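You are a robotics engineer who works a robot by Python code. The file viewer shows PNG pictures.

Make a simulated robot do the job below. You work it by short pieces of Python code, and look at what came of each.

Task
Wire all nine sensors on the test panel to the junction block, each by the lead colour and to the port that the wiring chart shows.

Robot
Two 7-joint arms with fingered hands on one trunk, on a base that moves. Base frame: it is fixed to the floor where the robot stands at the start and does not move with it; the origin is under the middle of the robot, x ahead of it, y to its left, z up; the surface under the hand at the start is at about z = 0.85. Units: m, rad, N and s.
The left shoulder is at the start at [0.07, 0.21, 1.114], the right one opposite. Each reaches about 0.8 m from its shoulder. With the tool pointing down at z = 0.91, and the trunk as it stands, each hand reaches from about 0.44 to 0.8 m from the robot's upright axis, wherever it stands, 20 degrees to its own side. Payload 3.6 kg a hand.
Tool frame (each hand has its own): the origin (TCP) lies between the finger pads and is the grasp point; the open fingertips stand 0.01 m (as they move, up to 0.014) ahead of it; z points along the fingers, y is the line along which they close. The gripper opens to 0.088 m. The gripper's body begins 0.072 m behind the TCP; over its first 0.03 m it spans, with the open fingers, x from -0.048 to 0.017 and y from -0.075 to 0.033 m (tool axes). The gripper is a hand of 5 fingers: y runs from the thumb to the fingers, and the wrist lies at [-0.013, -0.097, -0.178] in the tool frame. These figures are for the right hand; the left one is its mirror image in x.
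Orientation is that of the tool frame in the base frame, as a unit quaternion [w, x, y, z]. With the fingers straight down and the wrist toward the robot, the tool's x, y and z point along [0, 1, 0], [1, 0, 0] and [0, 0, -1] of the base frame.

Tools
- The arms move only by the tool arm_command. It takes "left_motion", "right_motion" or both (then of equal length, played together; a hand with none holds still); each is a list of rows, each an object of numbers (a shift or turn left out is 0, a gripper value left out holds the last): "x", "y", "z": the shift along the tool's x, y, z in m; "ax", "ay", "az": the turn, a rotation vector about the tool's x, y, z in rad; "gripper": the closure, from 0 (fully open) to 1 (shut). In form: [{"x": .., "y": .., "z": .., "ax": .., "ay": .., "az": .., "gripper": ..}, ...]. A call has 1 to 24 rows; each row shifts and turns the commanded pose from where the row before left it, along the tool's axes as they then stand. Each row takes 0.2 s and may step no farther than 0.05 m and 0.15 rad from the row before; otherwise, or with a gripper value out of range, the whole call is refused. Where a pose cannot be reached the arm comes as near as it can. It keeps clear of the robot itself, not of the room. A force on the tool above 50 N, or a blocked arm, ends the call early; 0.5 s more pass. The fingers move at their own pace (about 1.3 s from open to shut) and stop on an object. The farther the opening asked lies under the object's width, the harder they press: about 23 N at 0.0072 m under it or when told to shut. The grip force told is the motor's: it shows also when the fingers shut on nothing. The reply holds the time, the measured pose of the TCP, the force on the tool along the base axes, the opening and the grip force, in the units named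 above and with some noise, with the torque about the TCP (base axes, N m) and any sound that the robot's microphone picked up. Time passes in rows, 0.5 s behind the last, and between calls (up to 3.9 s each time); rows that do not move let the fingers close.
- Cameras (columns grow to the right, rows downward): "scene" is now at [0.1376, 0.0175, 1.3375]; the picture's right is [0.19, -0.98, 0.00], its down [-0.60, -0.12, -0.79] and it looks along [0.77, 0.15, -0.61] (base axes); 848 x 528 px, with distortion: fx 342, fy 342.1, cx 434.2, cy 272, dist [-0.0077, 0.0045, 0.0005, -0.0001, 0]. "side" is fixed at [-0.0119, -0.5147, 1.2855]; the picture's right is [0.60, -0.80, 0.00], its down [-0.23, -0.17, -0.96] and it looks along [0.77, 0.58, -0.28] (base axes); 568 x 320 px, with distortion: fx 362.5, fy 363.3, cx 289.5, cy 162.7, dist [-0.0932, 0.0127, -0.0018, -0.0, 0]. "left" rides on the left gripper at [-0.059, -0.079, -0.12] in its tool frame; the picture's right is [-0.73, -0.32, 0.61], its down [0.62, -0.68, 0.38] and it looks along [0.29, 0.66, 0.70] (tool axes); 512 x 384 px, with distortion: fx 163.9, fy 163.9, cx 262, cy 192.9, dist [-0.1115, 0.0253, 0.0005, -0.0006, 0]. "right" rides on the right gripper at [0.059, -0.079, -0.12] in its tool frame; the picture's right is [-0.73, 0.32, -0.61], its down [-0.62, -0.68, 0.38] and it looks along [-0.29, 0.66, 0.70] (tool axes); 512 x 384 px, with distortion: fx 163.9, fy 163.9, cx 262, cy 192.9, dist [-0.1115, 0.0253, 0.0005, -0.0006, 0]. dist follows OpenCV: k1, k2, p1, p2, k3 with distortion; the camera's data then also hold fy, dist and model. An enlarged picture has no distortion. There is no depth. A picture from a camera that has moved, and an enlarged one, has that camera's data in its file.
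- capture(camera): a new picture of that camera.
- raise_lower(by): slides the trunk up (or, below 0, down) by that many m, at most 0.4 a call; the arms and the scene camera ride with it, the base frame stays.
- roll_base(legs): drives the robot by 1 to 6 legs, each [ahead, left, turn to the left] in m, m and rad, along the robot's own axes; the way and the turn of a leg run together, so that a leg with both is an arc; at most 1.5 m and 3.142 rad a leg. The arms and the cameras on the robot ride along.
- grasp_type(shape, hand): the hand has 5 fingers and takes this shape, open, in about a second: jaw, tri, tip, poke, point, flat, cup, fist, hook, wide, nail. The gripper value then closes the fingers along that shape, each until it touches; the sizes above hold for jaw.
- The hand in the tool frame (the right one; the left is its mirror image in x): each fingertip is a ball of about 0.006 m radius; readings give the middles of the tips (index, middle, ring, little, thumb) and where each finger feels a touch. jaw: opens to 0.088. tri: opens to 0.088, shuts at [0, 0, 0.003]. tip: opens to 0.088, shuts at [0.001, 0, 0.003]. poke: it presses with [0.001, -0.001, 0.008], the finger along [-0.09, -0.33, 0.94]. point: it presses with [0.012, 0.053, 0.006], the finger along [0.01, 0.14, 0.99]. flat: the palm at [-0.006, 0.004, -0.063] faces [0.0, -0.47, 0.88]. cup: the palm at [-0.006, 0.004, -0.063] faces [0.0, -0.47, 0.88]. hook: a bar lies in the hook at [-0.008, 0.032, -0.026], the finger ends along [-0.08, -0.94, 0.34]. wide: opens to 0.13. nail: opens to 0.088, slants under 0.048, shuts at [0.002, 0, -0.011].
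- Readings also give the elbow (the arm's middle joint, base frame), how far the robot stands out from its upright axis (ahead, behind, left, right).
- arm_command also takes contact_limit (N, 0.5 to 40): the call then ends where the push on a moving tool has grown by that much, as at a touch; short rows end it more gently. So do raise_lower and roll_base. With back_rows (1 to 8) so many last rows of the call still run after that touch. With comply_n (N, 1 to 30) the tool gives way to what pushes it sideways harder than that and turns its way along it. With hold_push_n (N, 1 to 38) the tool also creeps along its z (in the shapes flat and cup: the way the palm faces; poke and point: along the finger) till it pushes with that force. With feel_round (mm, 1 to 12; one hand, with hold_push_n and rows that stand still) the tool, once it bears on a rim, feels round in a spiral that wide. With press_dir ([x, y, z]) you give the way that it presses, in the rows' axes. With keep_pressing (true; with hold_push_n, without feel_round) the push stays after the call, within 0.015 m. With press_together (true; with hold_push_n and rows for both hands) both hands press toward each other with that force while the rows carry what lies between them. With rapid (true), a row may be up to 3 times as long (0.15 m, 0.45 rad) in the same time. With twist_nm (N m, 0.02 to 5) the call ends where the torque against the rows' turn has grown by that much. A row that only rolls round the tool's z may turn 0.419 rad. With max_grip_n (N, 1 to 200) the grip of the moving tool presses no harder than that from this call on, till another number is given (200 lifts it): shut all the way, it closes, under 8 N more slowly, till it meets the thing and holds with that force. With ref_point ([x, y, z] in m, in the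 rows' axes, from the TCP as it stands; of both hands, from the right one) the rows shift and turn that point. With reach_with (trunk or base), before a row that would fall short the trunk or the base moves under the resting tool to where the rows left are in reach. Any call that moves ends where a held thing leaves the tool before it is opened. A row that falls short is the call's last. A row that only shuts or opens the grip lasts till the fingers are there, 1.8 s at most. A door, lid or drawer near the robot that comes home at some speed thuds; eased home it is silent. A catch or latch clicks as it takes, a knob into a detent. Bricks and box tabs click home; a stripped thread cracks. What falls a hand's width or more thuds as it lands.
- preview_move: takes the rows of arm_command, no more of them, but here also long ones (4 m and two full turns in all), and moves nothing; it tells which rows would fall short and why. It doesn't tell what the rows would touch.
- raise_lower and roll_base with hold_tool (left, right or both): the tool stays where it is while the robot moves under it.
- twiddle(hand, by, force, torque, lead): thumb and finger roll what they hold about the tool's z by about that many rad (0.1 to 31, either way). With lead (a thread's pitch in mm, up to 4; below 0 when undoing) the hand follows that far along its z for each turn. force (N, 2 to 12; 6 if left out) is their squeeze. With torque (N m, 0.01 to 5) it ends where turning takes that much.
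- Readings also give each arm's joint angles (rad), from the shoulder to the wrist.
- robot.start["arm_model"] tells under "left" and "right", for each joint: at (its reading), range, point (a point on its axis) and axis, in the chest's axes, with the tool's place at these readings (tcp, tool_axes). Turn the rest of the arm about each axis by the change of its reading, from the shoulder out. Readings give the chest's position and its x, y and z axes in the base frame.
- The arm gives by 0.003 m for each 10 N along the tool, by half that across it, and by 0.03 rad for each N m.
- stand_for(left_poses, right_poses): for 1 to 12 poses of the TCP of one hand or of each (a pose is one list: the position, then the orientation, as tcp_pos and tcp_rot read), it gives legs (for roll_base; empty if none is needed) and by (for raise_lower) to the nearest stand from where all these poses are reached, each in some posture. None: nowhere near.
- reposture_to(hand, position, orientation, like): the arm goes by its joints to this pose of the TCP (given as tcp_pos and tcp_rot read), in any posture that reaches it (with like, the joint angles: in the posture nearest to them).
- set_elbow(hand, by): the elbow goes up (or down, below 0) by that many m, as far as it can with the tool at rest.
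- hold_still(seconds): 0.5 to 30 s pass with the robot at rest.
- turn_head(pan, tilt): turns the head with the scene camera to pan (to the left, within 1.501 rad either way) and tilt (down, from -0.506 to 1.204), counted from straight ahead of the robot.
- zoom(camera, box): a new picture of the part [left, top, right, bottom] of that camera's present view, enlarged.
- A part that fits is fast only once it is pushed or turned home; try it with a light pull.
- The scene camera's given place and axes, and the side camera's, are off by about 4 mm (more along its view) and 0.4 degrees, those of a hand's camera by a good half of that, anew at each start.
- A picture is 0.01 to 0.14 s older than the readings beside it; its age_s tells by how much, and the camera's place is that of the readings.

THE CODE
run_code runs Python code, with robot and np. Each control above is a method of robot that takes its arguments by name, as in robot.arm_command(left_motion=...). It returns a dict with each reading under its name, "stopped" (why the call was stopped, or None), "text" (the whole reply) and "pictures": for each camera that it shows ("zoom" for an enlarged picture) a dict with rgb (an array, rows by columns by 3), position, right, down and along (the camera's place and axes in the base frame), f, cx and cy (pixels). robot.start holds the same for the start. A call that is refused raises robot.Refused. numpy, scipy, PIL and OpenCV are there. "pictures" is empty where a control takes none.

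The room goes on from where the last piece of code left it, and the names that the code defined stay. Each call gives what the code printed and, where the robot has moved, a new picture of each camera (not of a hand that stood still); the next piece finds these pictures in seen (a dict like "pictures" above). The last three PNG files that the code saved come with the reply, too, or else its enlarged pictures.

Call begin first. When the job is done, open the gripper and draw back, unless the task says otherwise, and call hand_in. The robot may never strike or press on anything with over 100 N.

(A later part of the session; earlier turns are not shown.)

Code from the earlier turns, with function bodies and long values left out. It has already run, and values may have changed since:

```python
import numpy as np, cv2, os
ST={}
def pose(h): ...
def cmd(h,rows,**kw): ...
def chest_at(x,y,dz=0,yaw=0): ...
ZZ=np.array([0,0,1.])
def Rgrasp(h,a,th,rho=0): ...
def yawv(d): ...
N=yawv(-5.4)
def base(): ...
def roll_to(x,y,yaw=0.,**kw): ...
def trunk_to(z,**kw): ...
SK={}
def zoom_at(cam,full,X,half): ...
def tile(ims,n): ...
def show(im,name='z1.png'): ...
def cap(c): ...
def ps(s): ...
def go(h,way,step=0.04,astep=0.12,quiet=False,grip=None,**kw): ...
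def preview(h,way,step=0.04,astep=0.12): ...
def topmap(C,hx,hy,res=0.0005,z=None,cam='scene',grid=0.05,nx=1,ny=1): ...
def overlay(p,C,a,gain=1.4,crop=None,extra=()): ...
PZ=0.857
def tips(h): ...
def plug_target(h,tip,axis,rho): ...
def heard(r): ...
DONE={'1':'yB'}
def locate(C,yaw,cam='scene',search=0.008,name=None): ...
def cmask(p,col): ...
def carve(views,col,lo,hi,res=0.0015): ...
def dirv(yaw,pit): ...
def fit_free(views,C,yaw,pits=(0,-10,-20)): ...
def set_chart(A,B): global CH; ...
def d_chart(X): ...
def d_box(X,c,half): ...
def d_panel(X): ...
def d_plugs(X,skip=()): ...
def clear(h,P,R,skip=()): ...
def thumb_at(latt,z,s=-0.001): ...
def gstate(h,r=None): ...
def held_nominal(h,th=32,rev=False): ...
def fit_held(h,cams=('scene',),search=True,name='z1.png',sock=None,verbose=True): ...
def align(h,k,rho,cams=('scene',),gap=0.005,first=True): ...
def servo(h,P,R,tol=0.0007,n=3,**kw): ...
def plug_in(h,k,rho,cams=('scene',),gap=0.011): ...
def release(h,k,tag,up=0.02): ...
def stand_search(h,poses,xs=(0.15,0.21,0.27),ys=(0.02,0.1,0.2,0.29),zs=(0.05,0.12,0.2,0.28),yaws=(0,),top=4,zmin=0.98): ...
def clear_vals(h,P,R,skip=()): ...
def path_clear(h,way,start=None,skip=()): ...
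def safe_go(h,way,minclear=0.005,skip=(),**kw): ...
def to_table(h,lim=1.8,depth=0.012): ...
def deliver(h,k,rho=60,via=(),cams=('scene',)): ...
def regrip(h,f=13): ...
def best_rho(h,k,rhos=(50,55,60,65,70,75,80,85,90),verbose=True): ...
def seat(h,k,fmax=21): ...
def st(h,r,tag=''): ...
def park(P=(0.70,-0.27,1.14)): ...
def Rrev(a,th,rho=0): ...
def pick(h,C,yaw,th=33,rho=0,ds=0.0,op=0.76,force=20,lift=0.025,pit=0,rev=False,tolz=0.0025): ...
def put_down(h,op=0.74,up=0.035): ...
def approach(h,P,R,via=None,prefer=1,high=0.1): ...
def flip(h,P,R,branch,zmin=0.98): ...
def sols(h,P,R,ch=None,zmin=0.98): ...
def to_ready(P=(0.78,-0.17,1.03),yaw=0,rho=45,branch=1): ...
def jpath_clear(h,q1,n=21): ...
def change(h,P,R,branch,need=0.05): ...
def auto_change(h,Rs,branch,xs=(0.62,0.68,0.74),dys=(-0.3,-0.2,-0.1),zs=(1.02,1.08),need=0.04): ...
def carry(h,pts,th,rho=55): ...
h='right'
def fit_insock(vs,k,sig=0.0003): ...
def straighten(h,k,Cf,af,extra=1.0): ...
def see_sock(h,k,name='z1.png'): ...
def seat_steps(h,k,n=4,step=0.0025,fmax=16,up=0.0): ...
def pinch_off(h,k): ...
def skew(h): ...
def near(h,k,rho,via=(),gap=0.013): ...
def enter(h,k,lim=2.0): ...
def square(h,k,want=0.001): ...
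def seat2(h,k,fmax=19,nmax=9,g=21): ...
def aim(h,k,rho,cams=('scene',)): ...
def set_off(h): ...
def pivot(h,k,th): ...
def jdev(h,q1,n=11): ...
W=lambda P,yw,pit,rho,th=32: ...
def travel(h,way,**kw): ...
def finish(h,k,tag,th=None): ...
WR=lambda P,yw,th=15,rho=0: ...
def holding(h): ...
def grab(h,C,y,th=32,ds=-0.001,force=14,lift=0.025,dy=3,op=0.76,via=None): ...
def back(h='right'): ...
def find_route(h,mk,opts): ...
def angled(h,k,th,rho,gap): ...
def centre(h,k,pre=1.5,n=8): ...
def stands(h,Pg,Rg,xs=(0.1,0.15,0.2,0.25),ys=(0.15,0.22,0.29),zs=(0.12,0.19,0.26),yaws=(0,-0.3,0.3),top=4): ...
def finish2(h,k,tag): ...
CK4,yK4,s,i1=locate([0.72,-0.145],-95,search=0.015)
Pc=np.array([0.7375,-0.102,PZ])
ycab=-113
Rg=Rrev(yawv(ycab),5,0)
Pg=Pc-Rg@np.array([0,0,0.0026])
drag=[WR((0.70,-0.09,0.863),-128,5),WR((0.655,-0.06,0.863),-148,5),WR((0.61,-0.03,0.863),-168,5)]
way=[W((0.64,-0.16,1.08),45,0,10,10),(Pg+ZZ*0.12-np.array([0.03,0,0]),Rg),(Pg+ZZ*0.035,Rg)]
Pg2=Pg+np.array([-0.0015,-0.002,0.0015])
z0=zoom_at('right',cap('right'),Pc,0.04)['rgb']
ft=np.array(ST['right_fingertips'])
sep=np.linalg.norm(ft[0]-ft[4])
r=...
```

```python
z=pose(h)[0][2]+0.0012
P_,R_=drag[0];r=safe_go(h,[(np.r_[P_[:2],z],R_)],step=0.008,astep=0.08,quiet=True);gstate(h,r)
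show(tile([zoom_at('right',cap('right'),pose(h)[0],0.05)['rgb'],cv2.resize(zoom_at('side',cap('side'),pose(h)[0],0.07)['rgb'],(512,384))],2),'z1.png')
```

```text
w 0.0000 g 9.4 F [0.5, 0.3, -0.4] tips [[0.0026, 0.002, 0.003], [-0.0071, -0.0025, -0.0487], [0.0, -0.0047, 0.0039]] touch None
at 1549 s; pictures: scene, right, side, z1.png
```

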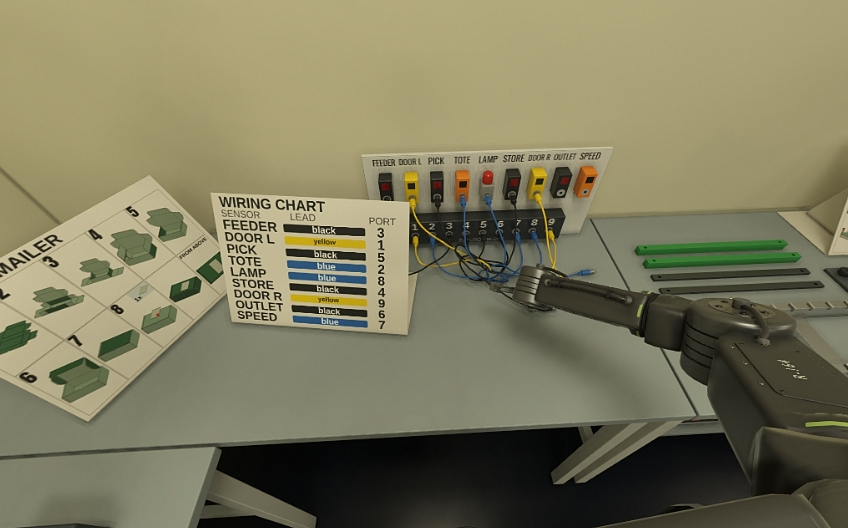

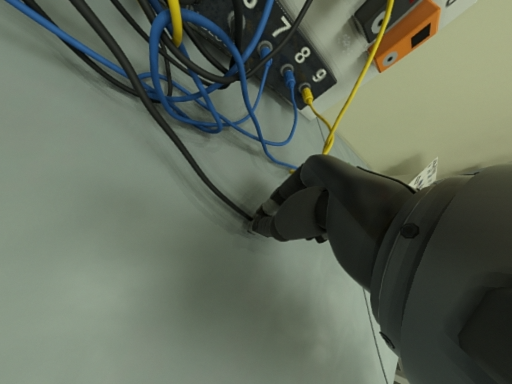

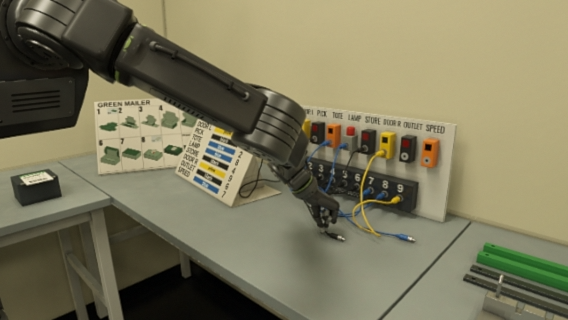

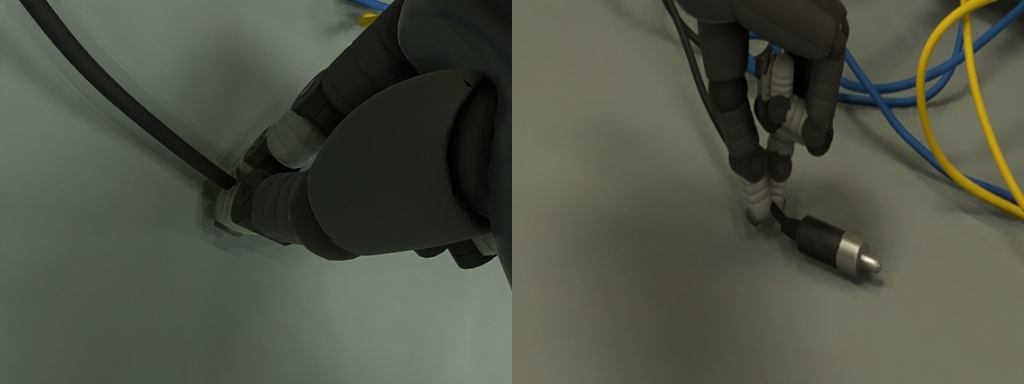

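```python
for P_,R_ in drag[1:]+[WR((0.60,-0.02,0.86),-175,5),WR((0.645,-0.025,0.86),-175,5)]:
    r=safe_go(h,[(np.r_[P_[:2],z],R_)],step=0.008,astep=0.08,quiet=True)
    if r: st(h,r)
    if not (r and r['ok']) or np.linalg.norm(ST['right_force'])>3.5: break
r=cmd(h,[{'gripper':0.65},{},{}]);p,R=pose(h);r=go(h,[(p+ZZ*0.05,R)],step=0.012,quiet=True)
r=safe_go(h,[W((0.64,-0.2,1.06),60,0,0,10)],quiet=True)
im=topmap([0.70,-0.11],0.16,0.2,res=0.0005,ny=2);show(im,'z1.png')
```

```text
[ 0.655 -0.061  0.86 ] F [0.3, 0.1, 0.6] w 0.0 g 9.3  []
 [ 0.611 -0.03   0.863] F [0.3, -0.6, 0.0] w 0.0 g 9.5  []
 [ 0.599 -0.02   0.863] F [0.1, -0.1, 0.2] w 0.0 g 9.7  []
 [ 0.644 -0.027  0.86 ] F [-1.0, 0.0, -0.3] w 0.0 g 9.2  []
at 1562 s; pictures: scene, right, side, z1.png
```

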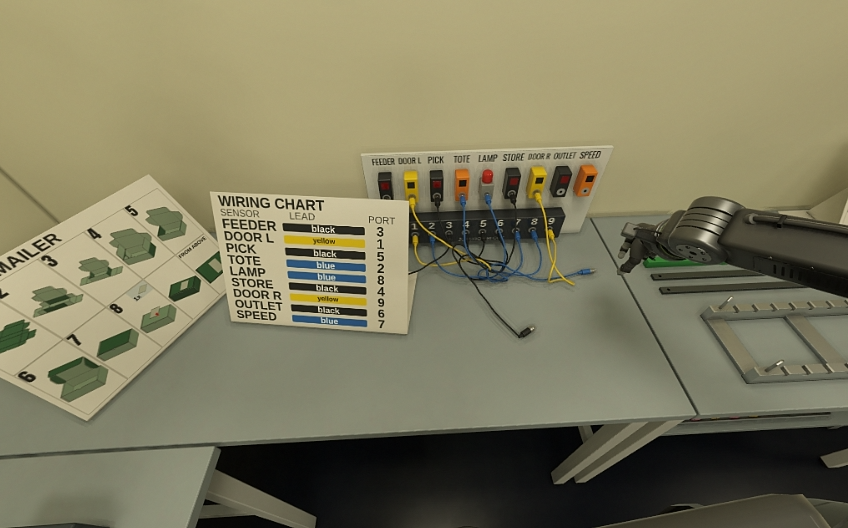

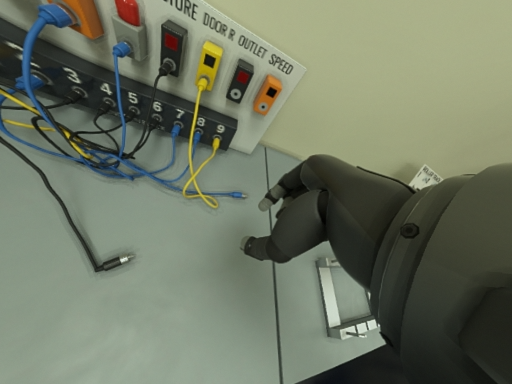

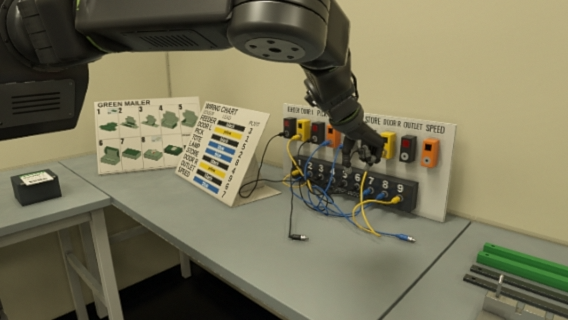

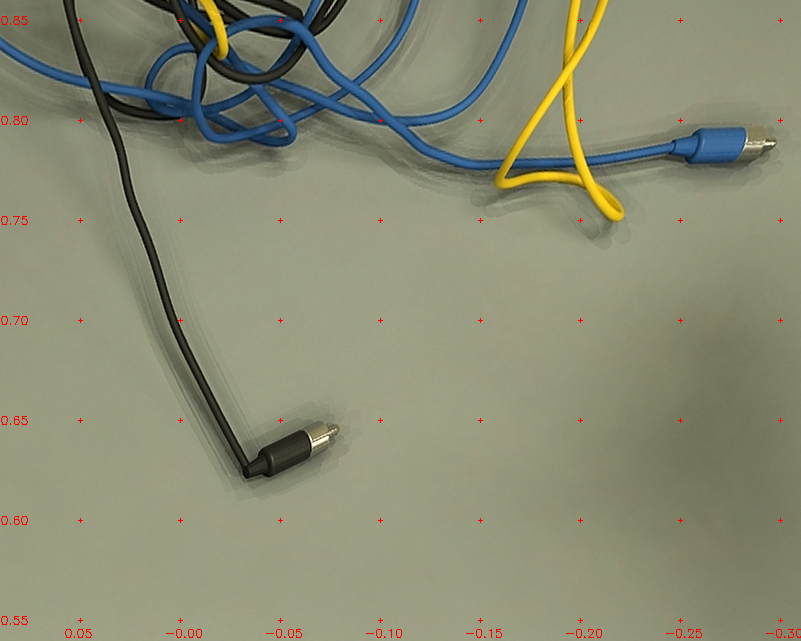

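```python
CK4,yK4,s,i1=locate([0.634,-0.052],-64,search=0.012,name='z2.png')
Rg=Rrev(yawv(yK4),5,0);Pg=CK4-Rg@np.array([0,0,0.0026])
turn=[WR((0.62,-0.055,0.864),-105,5),WR((0.605,-0.045,0.864),-145,5),WR((0.60,-0.03,0.864),-180,5)]
way=[(Pg+ZZ*0.1,Rg),(Pg+ZZ*0.032,Rg)]
pv=preview(h,way+[(Pg,Rg)]+turn);print(pv[:300])
if 'fall short' not in pv:
    r=safe_go(h,way,grip=0.76,quiet=True)
    ok=r and r['ok'] and pick(h,CK4,yK4,th=5,force=14,lift=0.004,rev=True) and travel(h,turn);print(ok)
    if ok:
        Cw=put_down(h,op=0.6,up=0.05);print(Cw)
        r=safe_go(h,[W((0.64,-0.2,1.06),60,0,0,10)],quiet=True)
        im=topmap([0.66,-0.05],0.12,0.14,res=0.0005);show(im,'z1.png')
```

```text
plug scene [ 0.6317 -0.0502] yaw -63.1 score 39
every row is in reach
right fingertips at the last pose, as now bent (base frame): [[0.6, -0.051, 0.862], [0.597, -0.027, 0.905], [0.583, -0.024, 0.914], [0.575, -0.023, 0.919], [0.6, -0.007, 0.863]]
down: tips z [0.858  0.8587] mid-plug mm (along,lat,z) [-0.5 -0.3  1.4] F [-0.7, -0.9, 3.2] touch [[0.0019, 0.0166, 0.0097], None, None, None, None]
w 0.0054 g 13.9 F [-0.5, 0.5, 3.4] tips [[0.0013, 0.0076, 0.0039], [-0.0068, -0.0028, -0.0471], [-0.0012, -0.0119, 0.0021]] touch [[0.0006, 0.0065, 0.0048], None, [-0.0005, -0.008, 0.0026]]
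 [ 0.619 -0.053  0.863] F [-0.2, -0.2, -0.9] w 0.0055 g 13.9  []
 [ 0.607 -0.045  0.865] F [-0.4, -0.4, 0.1] w 0.0055 g 14.1  []
 [ 0.599 -0.03   0.864] F [-0.5, -1.2, 0.6] w 0.0055 g 14.2  []
True
put: tips z [0.8564 0.8581] touch
[ 0.6004 -0.03    0.857 ]
at 1587 s; pictures: scene, right, side, z2.png, z1.png
```

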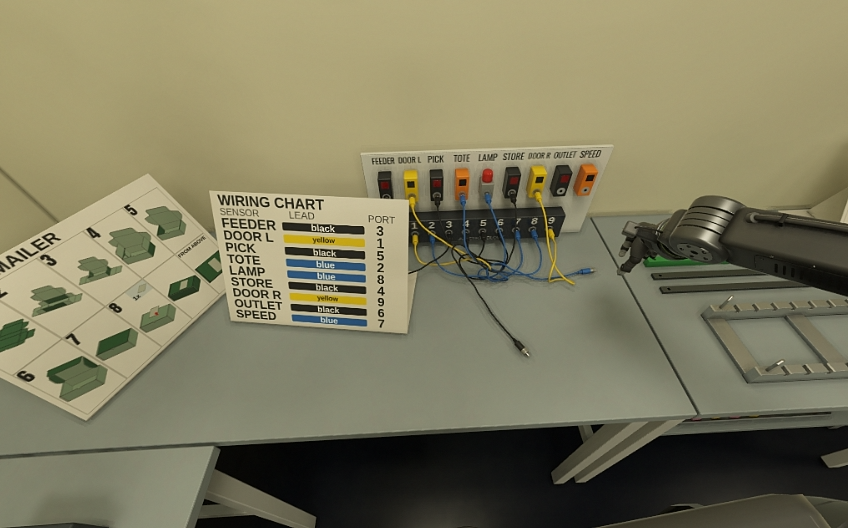

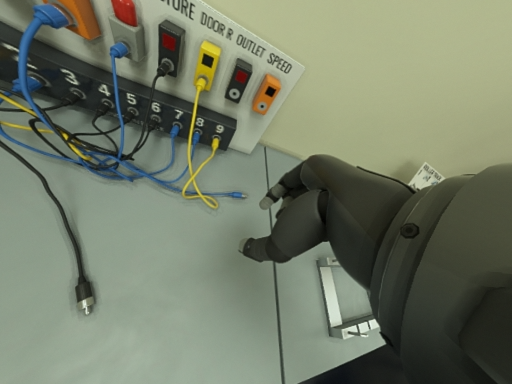

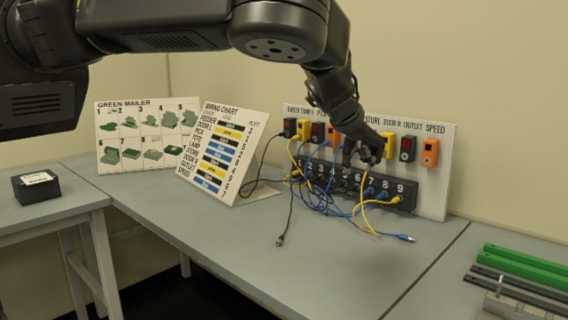

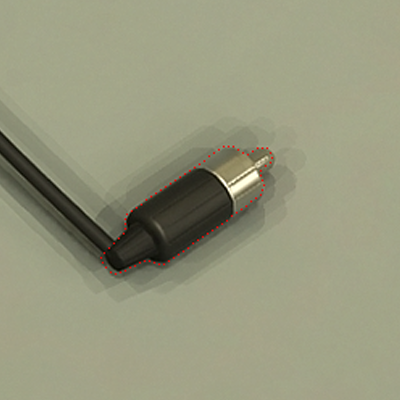

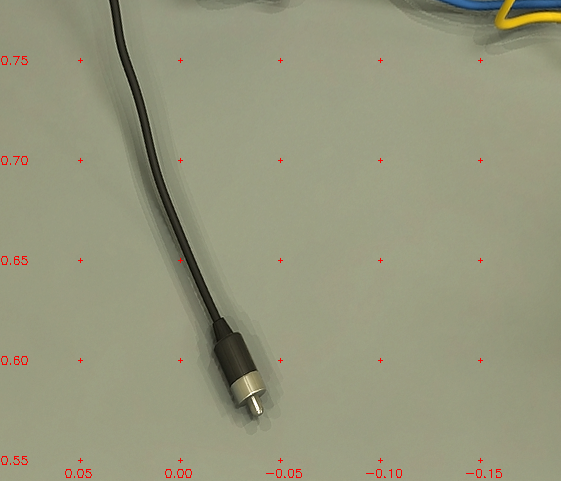

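```python
import inspect
print(DONE)
print(base(), pose(h))
```

```text
{'1': 'yB', '2': 'B12', '3': 'KA', 'FEEDER': 'KA', 'DOORL': 'yB', '4': 'K12', 'PICK': 'KB', '5': 'KB', '6': 'K34', '7': 'B34', '8': 'B56', 'TOTE': 'B12', 'LAMP': 'B56', 'STORE': 'K12', 'DOORR': 'yA', '9': 'yA'}
[ 0.1281  0.2188 -0.001 ] (array([ 0.6401, -0.2014,  1.0584]), array([[ 0.4935,  0.8648,  0.0926],
       [ 0.8509, -0.5021,  0.1545],
       [ 0.1801,  0.0026, -0.9836]]))
at 1587 s; pictures: none, as the robot has not moved
```

```python
f=cap('scene')
show(f['rgb'],'z1.png')
```

```text
at 1587 s; pictures: z1.png
```

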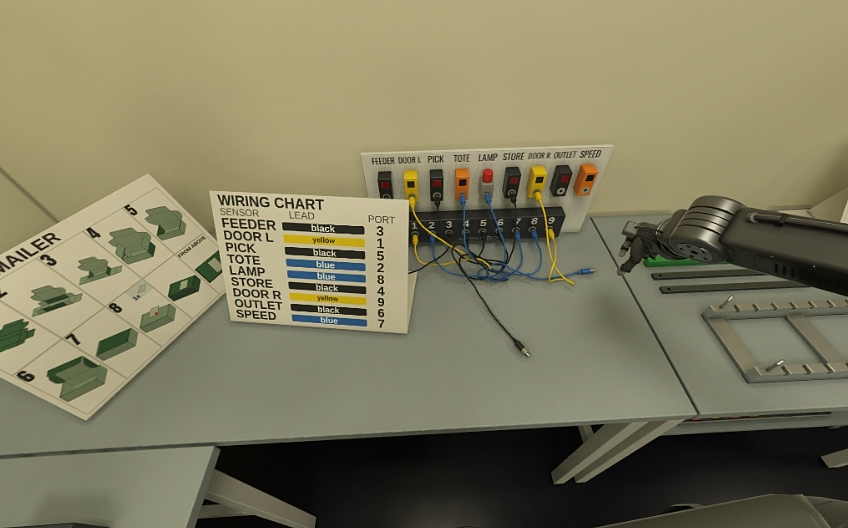

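```python
show(topmap([0.74,-0.09],0.2,0.25,res=0.0005,nx=2,ny=2),'z1.png')
```

```text
at 1587 s; pictures: z1.png
```

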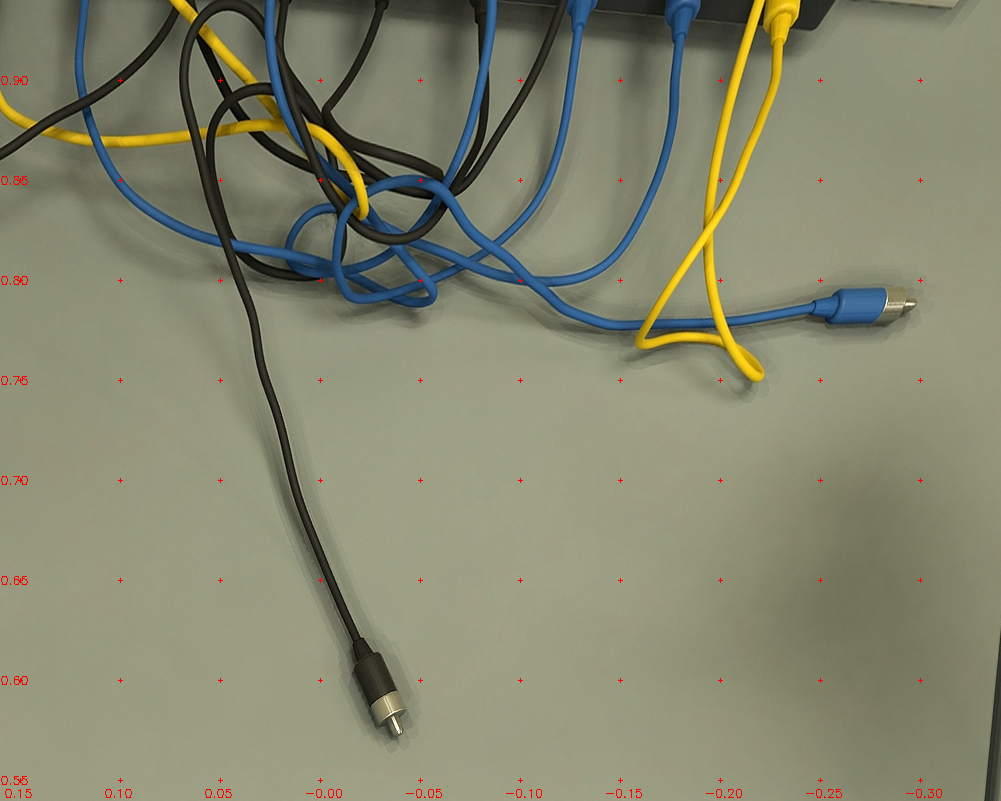

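```python
C,y,s,im=locate([0.600,-0.028],200,name='z1.png')
for th in (31,):
    Rg=Rgrasp(h,yawv(y+3),th,0);Pg=C-Rg@np.array([0,0,0.0026])
    print(th);stands(h,Pg,Rg,xs=(0.13,0.17,0.21,0.25),ys=(0.03,0.08,0.13,0.18,0.23),zs=(0.12,0.19,0.26),yaws=(0,),top=6)
print(ST['right_joint angles'],ST['chest position'])
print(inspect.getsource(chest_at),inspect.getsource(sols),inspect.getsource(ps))
```

```text
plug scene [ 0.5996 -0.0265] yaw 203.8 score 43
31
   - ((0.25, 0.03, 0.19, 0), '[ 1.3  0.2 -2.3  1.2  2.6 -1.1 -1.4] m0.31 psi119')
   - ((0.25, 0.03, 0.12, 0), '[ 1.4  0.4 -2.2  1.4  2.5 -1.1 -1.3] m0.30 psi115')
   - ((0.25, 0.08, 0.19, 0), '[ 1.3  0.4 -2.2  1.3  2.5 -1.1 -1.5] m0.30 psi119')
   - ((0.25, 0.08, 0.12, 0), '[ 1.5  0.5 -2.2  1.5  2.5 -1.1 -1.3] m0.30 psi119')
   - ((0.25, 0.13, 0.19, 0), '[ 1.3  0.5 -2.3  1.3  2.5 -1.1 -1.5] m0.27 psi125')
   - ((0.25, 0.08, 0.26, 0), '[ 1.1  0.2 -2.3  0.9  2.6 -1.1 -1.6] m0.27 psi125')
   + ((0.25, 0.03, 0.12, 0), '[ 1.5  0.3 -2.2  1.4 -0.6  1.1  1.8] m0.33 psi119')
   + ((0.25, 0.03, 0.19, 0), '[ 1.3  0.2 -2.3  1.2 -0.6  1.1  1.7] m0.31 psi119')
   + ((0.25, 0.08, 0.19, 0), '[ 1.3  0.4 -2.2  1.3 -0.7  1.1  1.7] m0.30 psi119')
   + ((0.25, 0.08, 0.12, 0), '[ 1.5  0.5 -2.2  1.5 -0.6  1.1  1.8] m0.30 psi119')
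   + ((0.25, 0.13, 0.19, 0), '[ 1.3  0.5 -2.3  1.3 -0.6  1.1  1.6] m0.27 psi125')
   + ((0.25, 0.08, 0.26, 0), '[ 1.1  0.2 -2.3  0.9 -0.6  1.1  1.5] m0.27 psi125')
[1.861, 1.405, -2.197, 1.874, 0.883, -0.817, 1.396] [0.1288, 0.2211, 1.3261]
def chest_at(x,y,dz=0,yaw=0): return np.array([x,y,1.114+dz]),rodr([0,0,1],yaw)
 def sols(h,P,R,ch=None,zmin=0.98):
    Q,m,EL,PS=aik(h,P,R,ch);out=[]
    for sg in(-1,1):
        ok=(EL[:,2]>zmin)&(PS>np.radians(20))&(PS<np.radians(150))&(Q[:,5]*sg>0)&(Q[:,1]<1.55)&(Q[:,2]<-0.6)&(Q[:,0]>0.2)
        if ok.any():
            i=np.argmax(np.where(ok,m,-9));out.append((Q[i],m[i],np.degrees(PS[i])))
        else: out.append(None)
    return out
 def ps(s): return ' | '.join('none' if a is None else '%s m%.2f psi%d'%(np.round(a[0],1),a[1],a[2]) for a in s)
at 1587 s; pictures: z1.png
```

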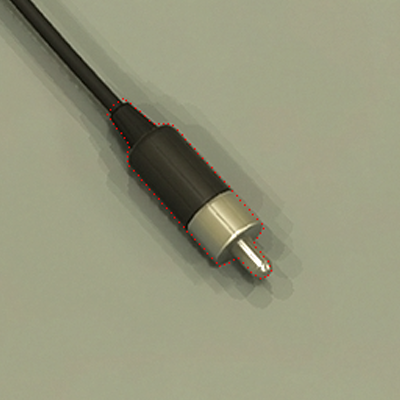

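```python
print(pose('left')[0])
r=safe_go(h,[W([0.58,-0.13,1.09],60,0,0,15)],quiet=True)
roll_to(0.25,0.06);trunk_to(1.31)
print(pose(h)[0],pose('left')[0])
Rg=Rgrasp(h,yawv(y+3),31,0);Pg=C-Rg@np.array([0,0,0.0026])
via=[W([0.66,-0.2,1.04],100,0,0,25),W([0.63,-0.1,1.0],140,0,0,30),W([0.61,-0.05,0.97],175,0,0,31),(Pg+ZZ*0.08,Rg)]
print(preview(h,via+[(Pg+ZZ*0.032,Rg),(Pg,Rg)])[:600]);print(path_clear(h,via+[(Pg+ZZ*0.032,Rg)]))
```

```text
[0.518  0.539  1.4966]
base [0.2512 0.0637 0.006 ] chest [0.2512, 0.0622, 1.3263] None
chest [0.2503, 0.062, 1.3103] None
[ 0.7025 -0.288   1.0763] [0.6393 0.3805 1.4798]
every row is in reach
right fingertips at the last pose, as now bent (base frame): [[0.59, -0.004, 0.856], [0.628, -0.015, 0.888], [0.642, -0.011, 0.888], [0.653, -0.007, 0.887], [0.612, -0.048, 0.856]]
[0.1921 0.1458 0.0944 0.0325]
at 1592 s; pictures: scene, right, left, side
```

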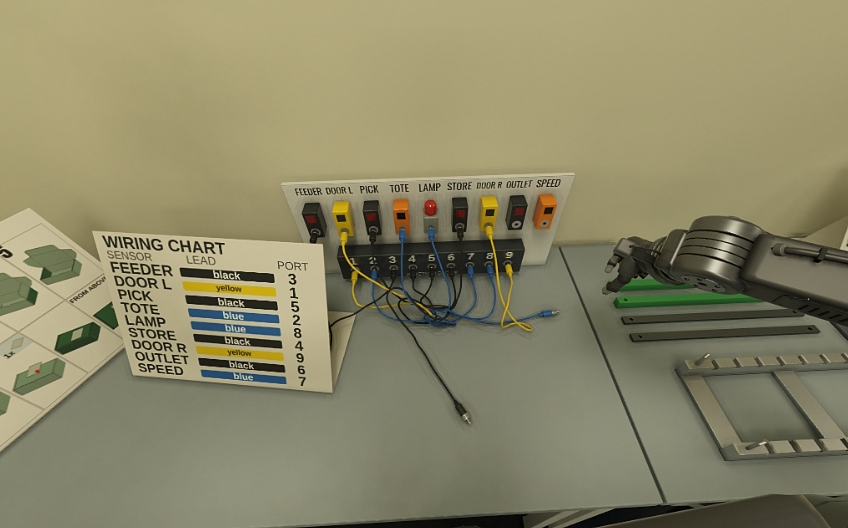

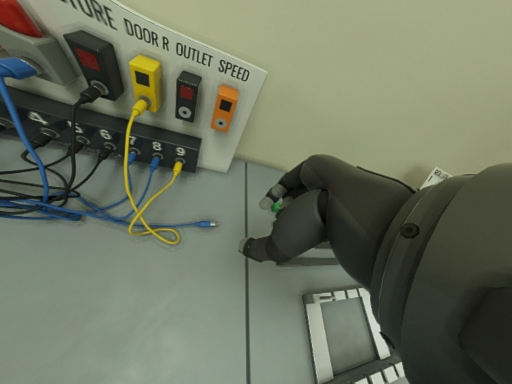

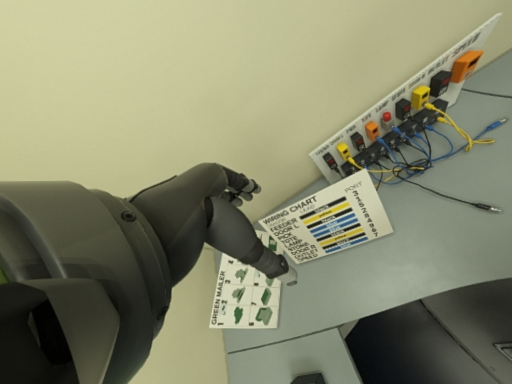

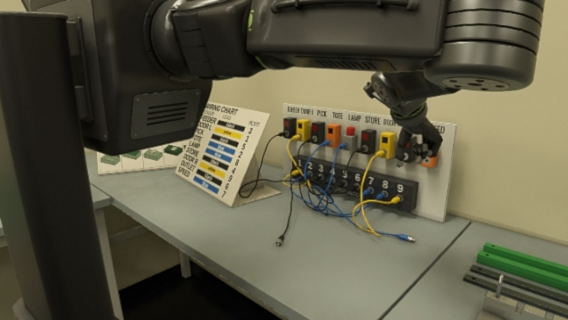

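```python
C,y,s,im=locate(C,y,name='z1.png')
Rg=Rgrasp(h,yawv(y+3),31,0);Pg=C-Rg@np.array([0,0,0.0026])
via=[W([0.66,-0.2,1.04],100,0,0,25),W([0.63,-0.1,1.0],140,0,0,30),W([0.61,-0.05,0.97],175,0,0,31),(Pg+ZZ*0.08,Rg)]
ok=s>25 and grab(h,C,y,th=31,via=via);print(ok,ST['right_joint angles'])
if ok: o=fit_held(h,('scene',))
```

```text
plug scene [ 0.5998 -0.0264] yaw 203.5 score 41
down: tips z [0.8572 0.8593] mid-plug mm (along,lat,z) [-0.1  0.8  1.3] F [0.4, 0.2, 1.7] touch [None, None, None, None, [-0.005, -0.018, 0.0087]]
w 0.0096 g 6.1 F [0.2, 0.0, 0.8] tips [[0.001, 0.0085, 0.003], [-0.0074, -0.0031, -0.0434], [-0.0008, -0.0129, 0.0019]] touch [[0.001, 0.0056, 0.0027], None, [-0.0004, -0.0088, 0.0038]]
True [1.215, 0.457, -1.955, 1.344, 2.229, -1.21, -1.264]
held c [-0.0036 -0.0025  0.0043] tilt 36.0 side -1.3 scores [23.4, 37.0] w 0.0102 g 6.6 F [ 0.1 -0.  -0.2]
at 1606 s; pictures: scene, right, side, z1.png
```

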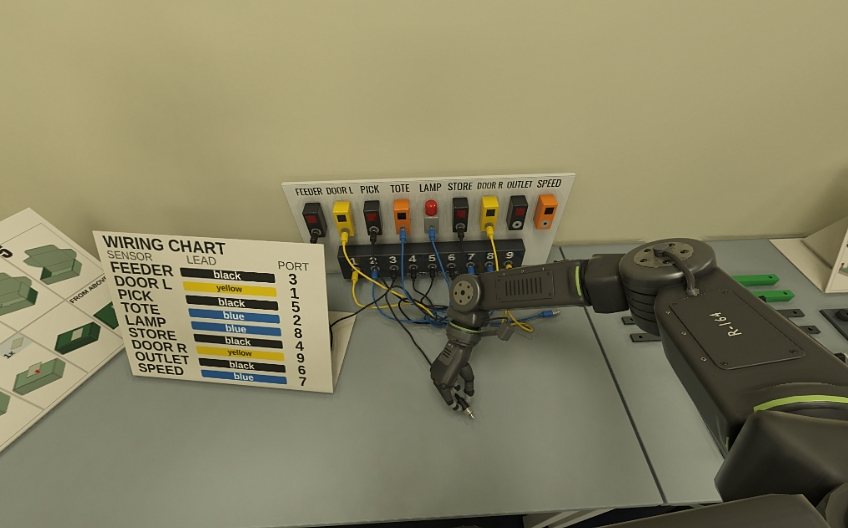

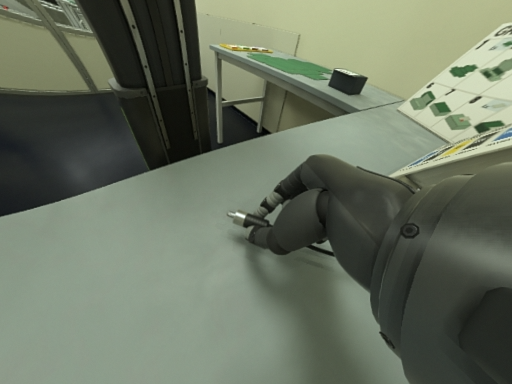

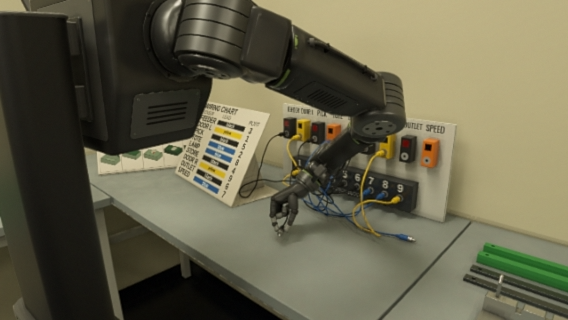

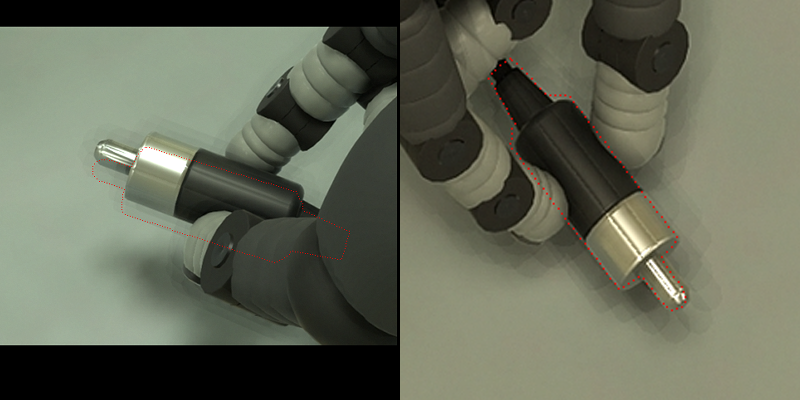

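```python
print(dirv(0,20))
held_nominal(h,33,False)
print(best_rho(h,'OUTLET'))
Pt,Rt=plug_target(h,SK['OUTLET']+N*0.005,N,64);print(Pt)
stands(h,Pt,Rt,xs=(0.21,0.25),ys=(0.06,0.13,0.2,0.27),zs=(0.12,0.19,0.26),yaws=(0,),top=8)
print(ps(sols(h,Pt,Rt)))
way=[W([0.64,-0.03,0.95],175,10,0),W([0.68,-0.05,1.01],135,20,0),W([0.72,-0.08,1.05],90,25,10),W([0.75,-0.11,1.06],50,20,30),W([0.78,-0.15,1.05],10,10,55),W([0.82,-0.19,1.03],-5,0,62)]
print(preview(h,way)[:500]);print(path_clear(h,way))
```

```text
[0.9397 0.     0.342 ]
[(50, [0.374, 0.02, 0.063]), (55, [0.38, 0.02, 0.065]), (60, [0.384, 0.02, 0.066]), (65, [0.388, 0.02, 0.065]), (70, [0.391, 0.021, 0.064]), (75, [0.39, 0.022, 0.063]), (80, [0.388, 0.024, 0.062]), (85, [0.387, 0.026, 0.061]), (90, [0.385, 0.028, 0.059])]
(np.float64(0.027555750658828596), 90)
[ 0.888  -0.2033  1.0241]
   - ((0.25, 0.13, 0.26, 0), '[ 1.2  0.9 -1.7  1.1  1.9 -0.6  2.1] m0.83 psi105')
   - ((0.25, 0.13, 0.19, 0), '[ 1.5  1.  -1.8  1.3  1.9 -0.7  2.3] m0.73 psi105')
   - ((0.21, 0.06, 0.26, 0), '[ 1.3  0.7 -1.8  1.   1.8 -0.6  2.3] m0.73 psi105')
   - ((0.21, 0.13, 0.19, 0), '[ 1.4  0.9 -1.8  1.   2.  -0.7  2.1] m0.70 psi105')
   - ((0.25, 0.2, 0.19, 0), '[ 1.4  1.  -1.8  1.1  2.1 -0.8  1.9] m0.66 psi105')
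   - ((0.25, 0.2, 0.26, 0), '[ 1.1  0.9 -1.5  0.9  2.  -0.7  1.8] m0.65 psi100')
   - ((0.21, 0.13, 0.12, 0), '[ 1.6  0.9 -1.9  1.1  2.  -0.8  2.2] m0.61 psi105')
   - ((0.25, 0.13, 0.12, 0), '[ 1.6  1.1 -1.8  1.4  1.8 -0.8  2.3] m0.61 psi100')
   + ((0.25, 0.06, 0.26, 0), '[ 1.2  0.9 -1.7  1.3 -1.6  0.6 -0.6] m0.84 psi100')
   + ((0.25, 0.13, 0.26, 0), '[ 1.2  0.9 -1.7  1.1 -1.2  0.6 -1. ] m0.83 psi105')
   + ((0.21, 0.06, 0.26, 0), '[ 1.2  0.7 -1.7  1.  -1.4  0.6 -0.8] m0.78 psi100')
   + ((0.25, 0.06, 0.19, 0), '[ 1.4  1.  -1.7  1.4 -1.6  0.7 -0.6] m0.74 psi100')
   + ((0.25, 0.13, 0.19, 0), '[ 1.5  1.  -1.8  1.3 -1.3  0.7 -0.9] m0.73 psi105')
   + ((0.21, 0.06, 0.19, 0), '[ 1.4  0.8 -1.7  1.2 -1.4  0.7 -0.7] m0.72 psi100')
   + ((0.21, 0.13, 0.19, 0), '[ 1.4  0.9 -1.8  1.  -1.1  0.7 -1. ] m0.70 psi105')
   + ((0.25, 0.2, 0.19, 0), '[ 1.4  1.  -1.8  1.1 -1.1  0.8 -1.2] m0.66 psi105')
[ 1.   0.9 -1.1  1.4  1.3 -0.9  2.5] m0.46 psi80 | [ 1.4  1.  -1.7  1.4 -1.6  0.7 -0.6] m0.75 psi100
every row is in reach
right fingertips at the last pose, as now bent (base frame): [[0.822, -0.193, 1.02], [0.785, -0.22, 1.049], [0.771, -0.215, 1.049], [0.761, -0.211, 1.049], [0.822, -0.184, 1.039]]
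[0.1931 0.0876 0.061  0.0344]
at 1606 s; pictures: scene, side
```

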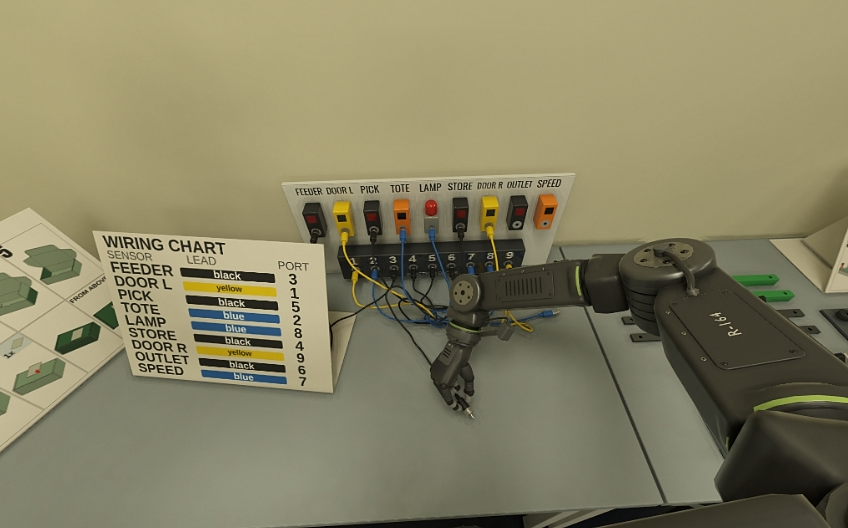

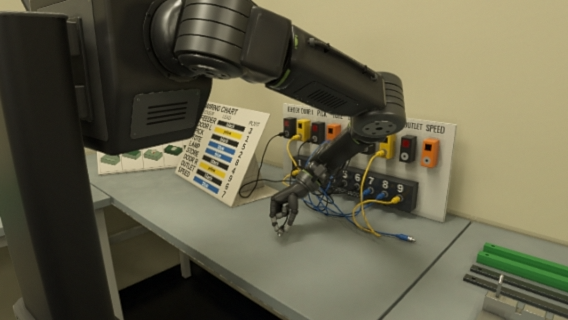

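```python
ok=travel(h,way[:3]);print(ok)
```

```text
[ 0.641 -0.03   0.948] F [1.1, 0.1, -0.4] w 0.0108 g 6.5  []
 [ 0.678 -0.05   1.012] F [-0.8, -0.4, -0.8] w 0.0109 g 6.3  []
 [ 0.723 -0.08   1.049] F [0.1, -0.7, 0.1] w 0.0109 g 5.9  []
True
at 1612 s; pictures: scene, right, side
```

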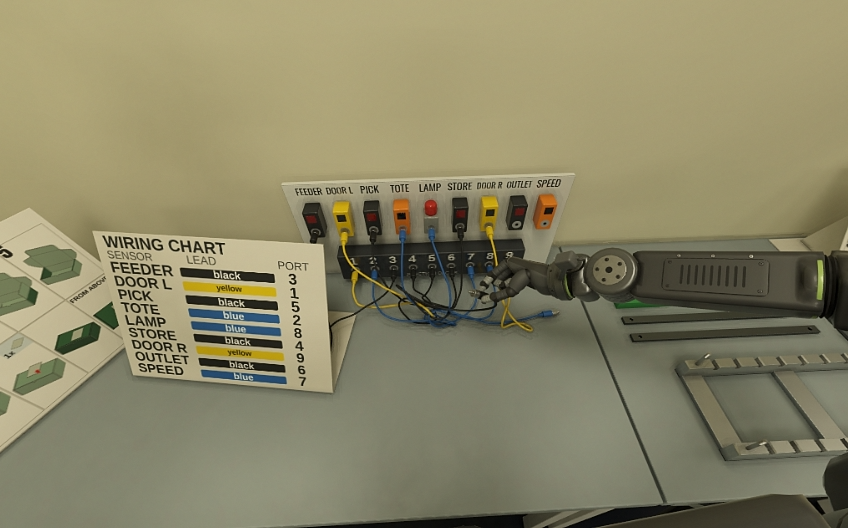

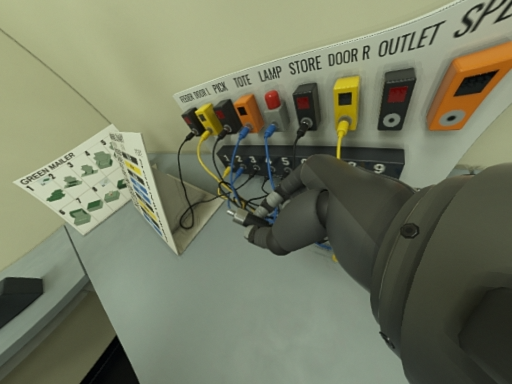

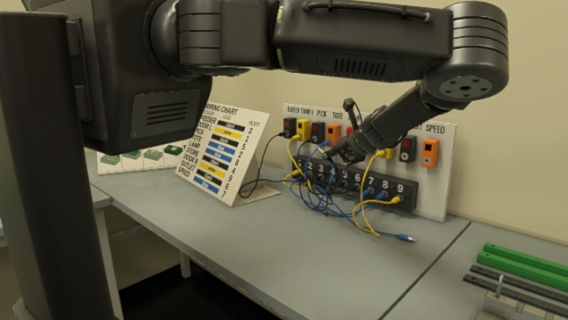

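```python
ok=travel(h,way[3:5]);print(ok)
f=cap('scene');z=zoom_at('scene',f,np.array([0.82,-0.07,0.95]),0.2);show(z['rgb'],'z1.png')
f=cap('side');z=zoom_at('side',f,np.array([0.82,-0.07,0.95]),0.2);show(z['rgb'],'z2.png')
```

```text
[ 0.748 -0.11   1.061] F [0.4, -0.2, -0.7] w 0.0099 g 6.5  []
 [ 0.78  -0.15   1.048] F [-0.1, -0.3, 0.4] w 0.0081 g 5.7  []
True
at 1617 s; pictures: scene, right, side, z1.png, z2.png
```

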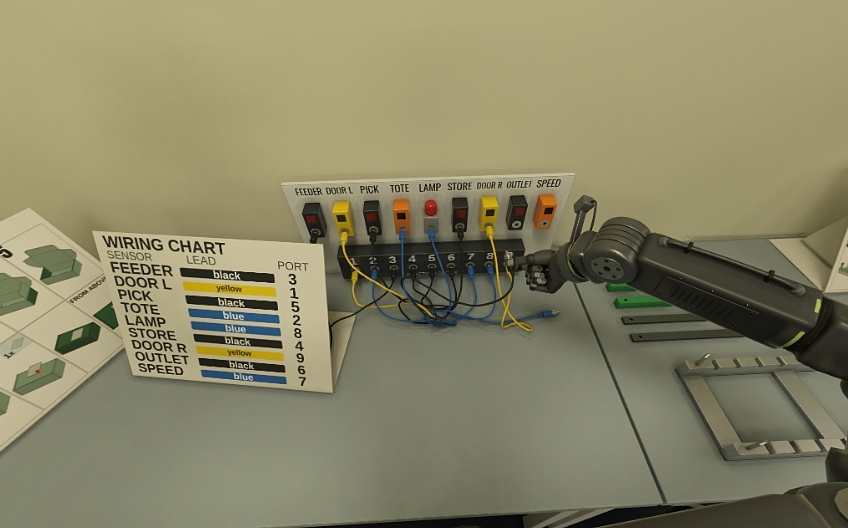

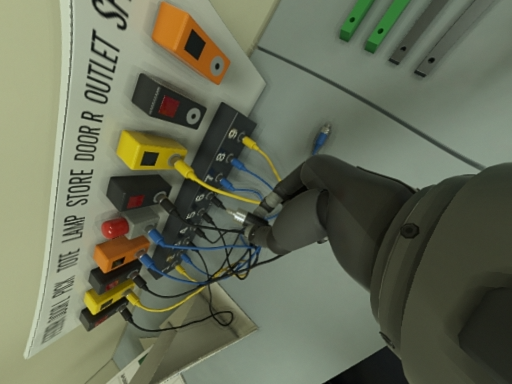

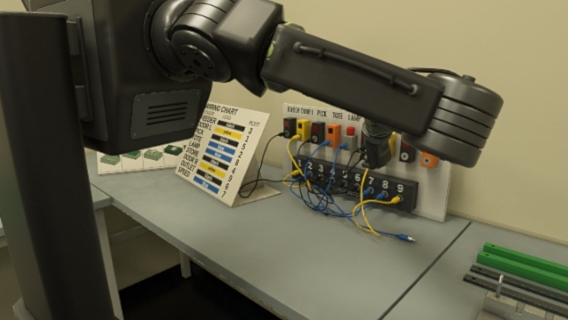

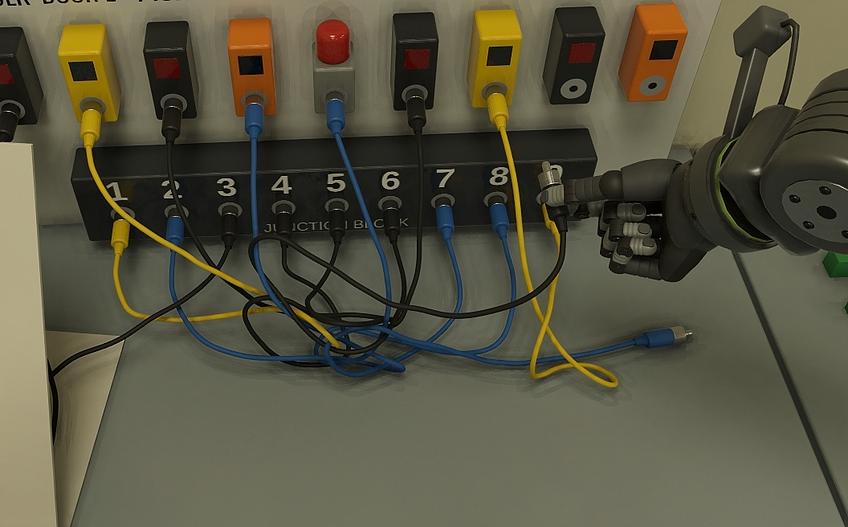

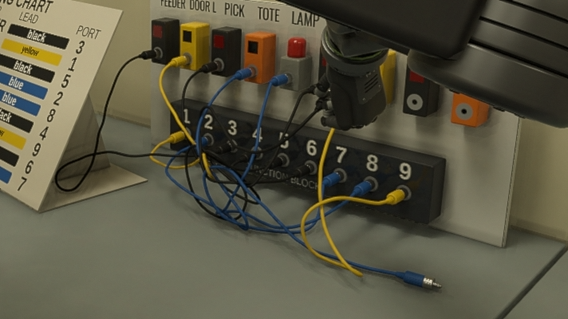

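```python
o=fit_held(h,('scene',));print(skew(h))
for rho in (50,57,64):
    Pt,Rt=plug_target(h,SK['OUTLET']+N*0.005,N,rho);print(rho,Pt,ps(sols(h,Pt,Rt)),clear(h,Pt,Rt))
print(ST['right_joint angles'])
```

```text
held c [-0.      0.0001  0.0042] tilt 19.0 side -4.6 scores [28.6, 44.0] w 0.0081 g 6.7 F [-0.3  0.2 -0.4]
0.006625366476053534
50 [ 0.8873 -0.2039  1.0277] [ 1.6  0.8 -2.   1.2  1.8 -0.9  2.3] m0.48 psi110 | [ 1.6  0.8 -2.   1.2 -1.3  0.9 -0.8] m0.48 psi110 chart 0.386(7) panel 0.024(7) plugs 0.069(7) table 0.159(9)
57 [ 0.8873 -0.2042  1.0273] [ 1.6  0.8 -2.   1.2  2.  -0.9  2.2] m0.53 psi110 | [ 1.6  0.8 -2.   1.2 -1.2  0.9 -0.9] m0.53 psi110 chart 0.392(7) panel 0.024(7) plugs 0.073(7) table 0.154(9)
64 [ 0.8872 -0.2044  1.0269] [ 1.6  0.8 -2.   1.2  2.1 -0.9  2.1] m0.56 psi110 | [ 1.6  0.8 -2.   1.2 -1.   0.9 -1.1] m0.56 psi110 chart 0.398(7) panel 0.024(8) plugs 0.076(10) table 0.149(9)
[0.733, 1.148, -0.969, 2.007, 1.03, -0.909, 2.621]
at 1617 s; pictures: scene, side, z1.png
```

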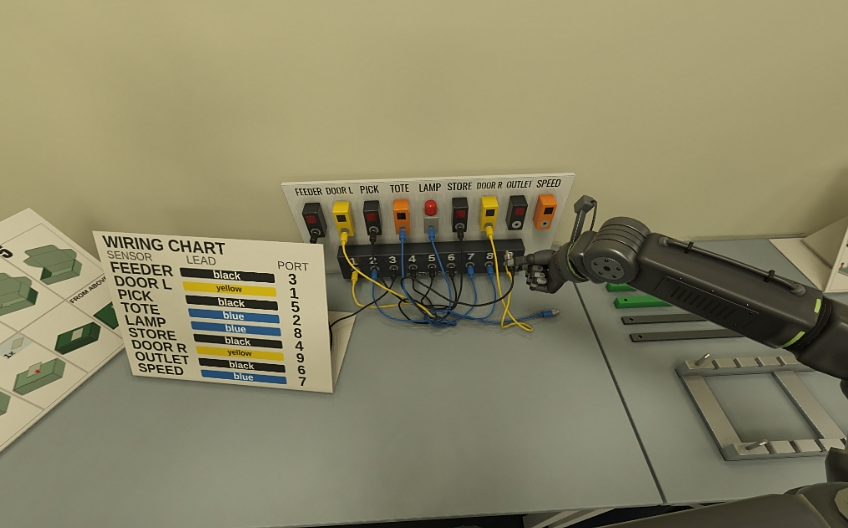

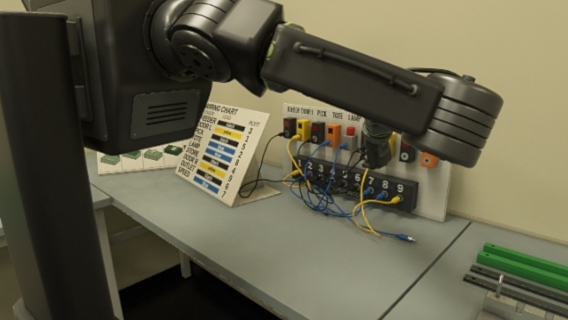

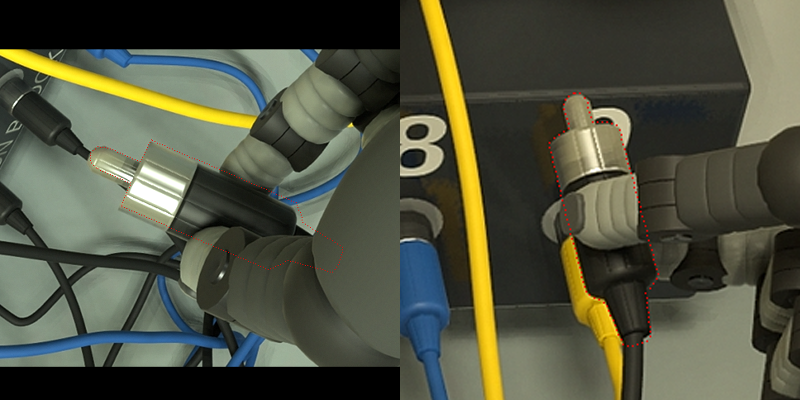

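```python
gstate(h)
```

```text
w 0.0081 g 6.7 F [-0.1, -0.6, 0.1] tips [[0.0004, 0.011, 0.0038], [-0.0075, -0.0016, -0.05], [0.0007, -0.0112, 0.0024]] touch None
at 1617 s; pictures: none, as the robot has not moved
```

```python
ok=near(h,'OUTLET',62,via=[W([0.815,-0.195,1.035],0,0,60,24)]) and aim(h,'OUTLET',62);print(ok,ST['right_joint angles'])
```

```text
held c [ 0.0002 -0.0017  0.003 ] tilt 12.9 side -1.5 scores [35.1, 19.1] w 0.0096 g 6.1 F [-0.1  0.1  0. ]
   tip-socket mm: along -13.4 lat -3.5 z 3.0; axis lat -6.9 up 0.4 deg; socket seen scene(0.1,-0.1)
   chart 0.400(7) panel 0.013(8) plugs 0.076(7) table 0.148(9)
held c [ 0.0004 -0.003   0.0039] tilt 12.7 side 0.8 scores [34.1, 19.7] w 0.0096 g 6.0 F [ 0.1 -0.1 -0.3]
   tip-socket mm: along -4.5 lat 2.2 z 1.4; axis lat -1.6 up -1.7 deg; socket seen scene(0.0,-0.1)
  pinch at s=-0.1 off [ 0.3  0.5 -1.2] skew 0.2
True [1.042, 0.806, -1.019, 1.168, 1.524, -1.258, 2.075]
at 1624 s; pictures: scene, right, side, z1.png
```

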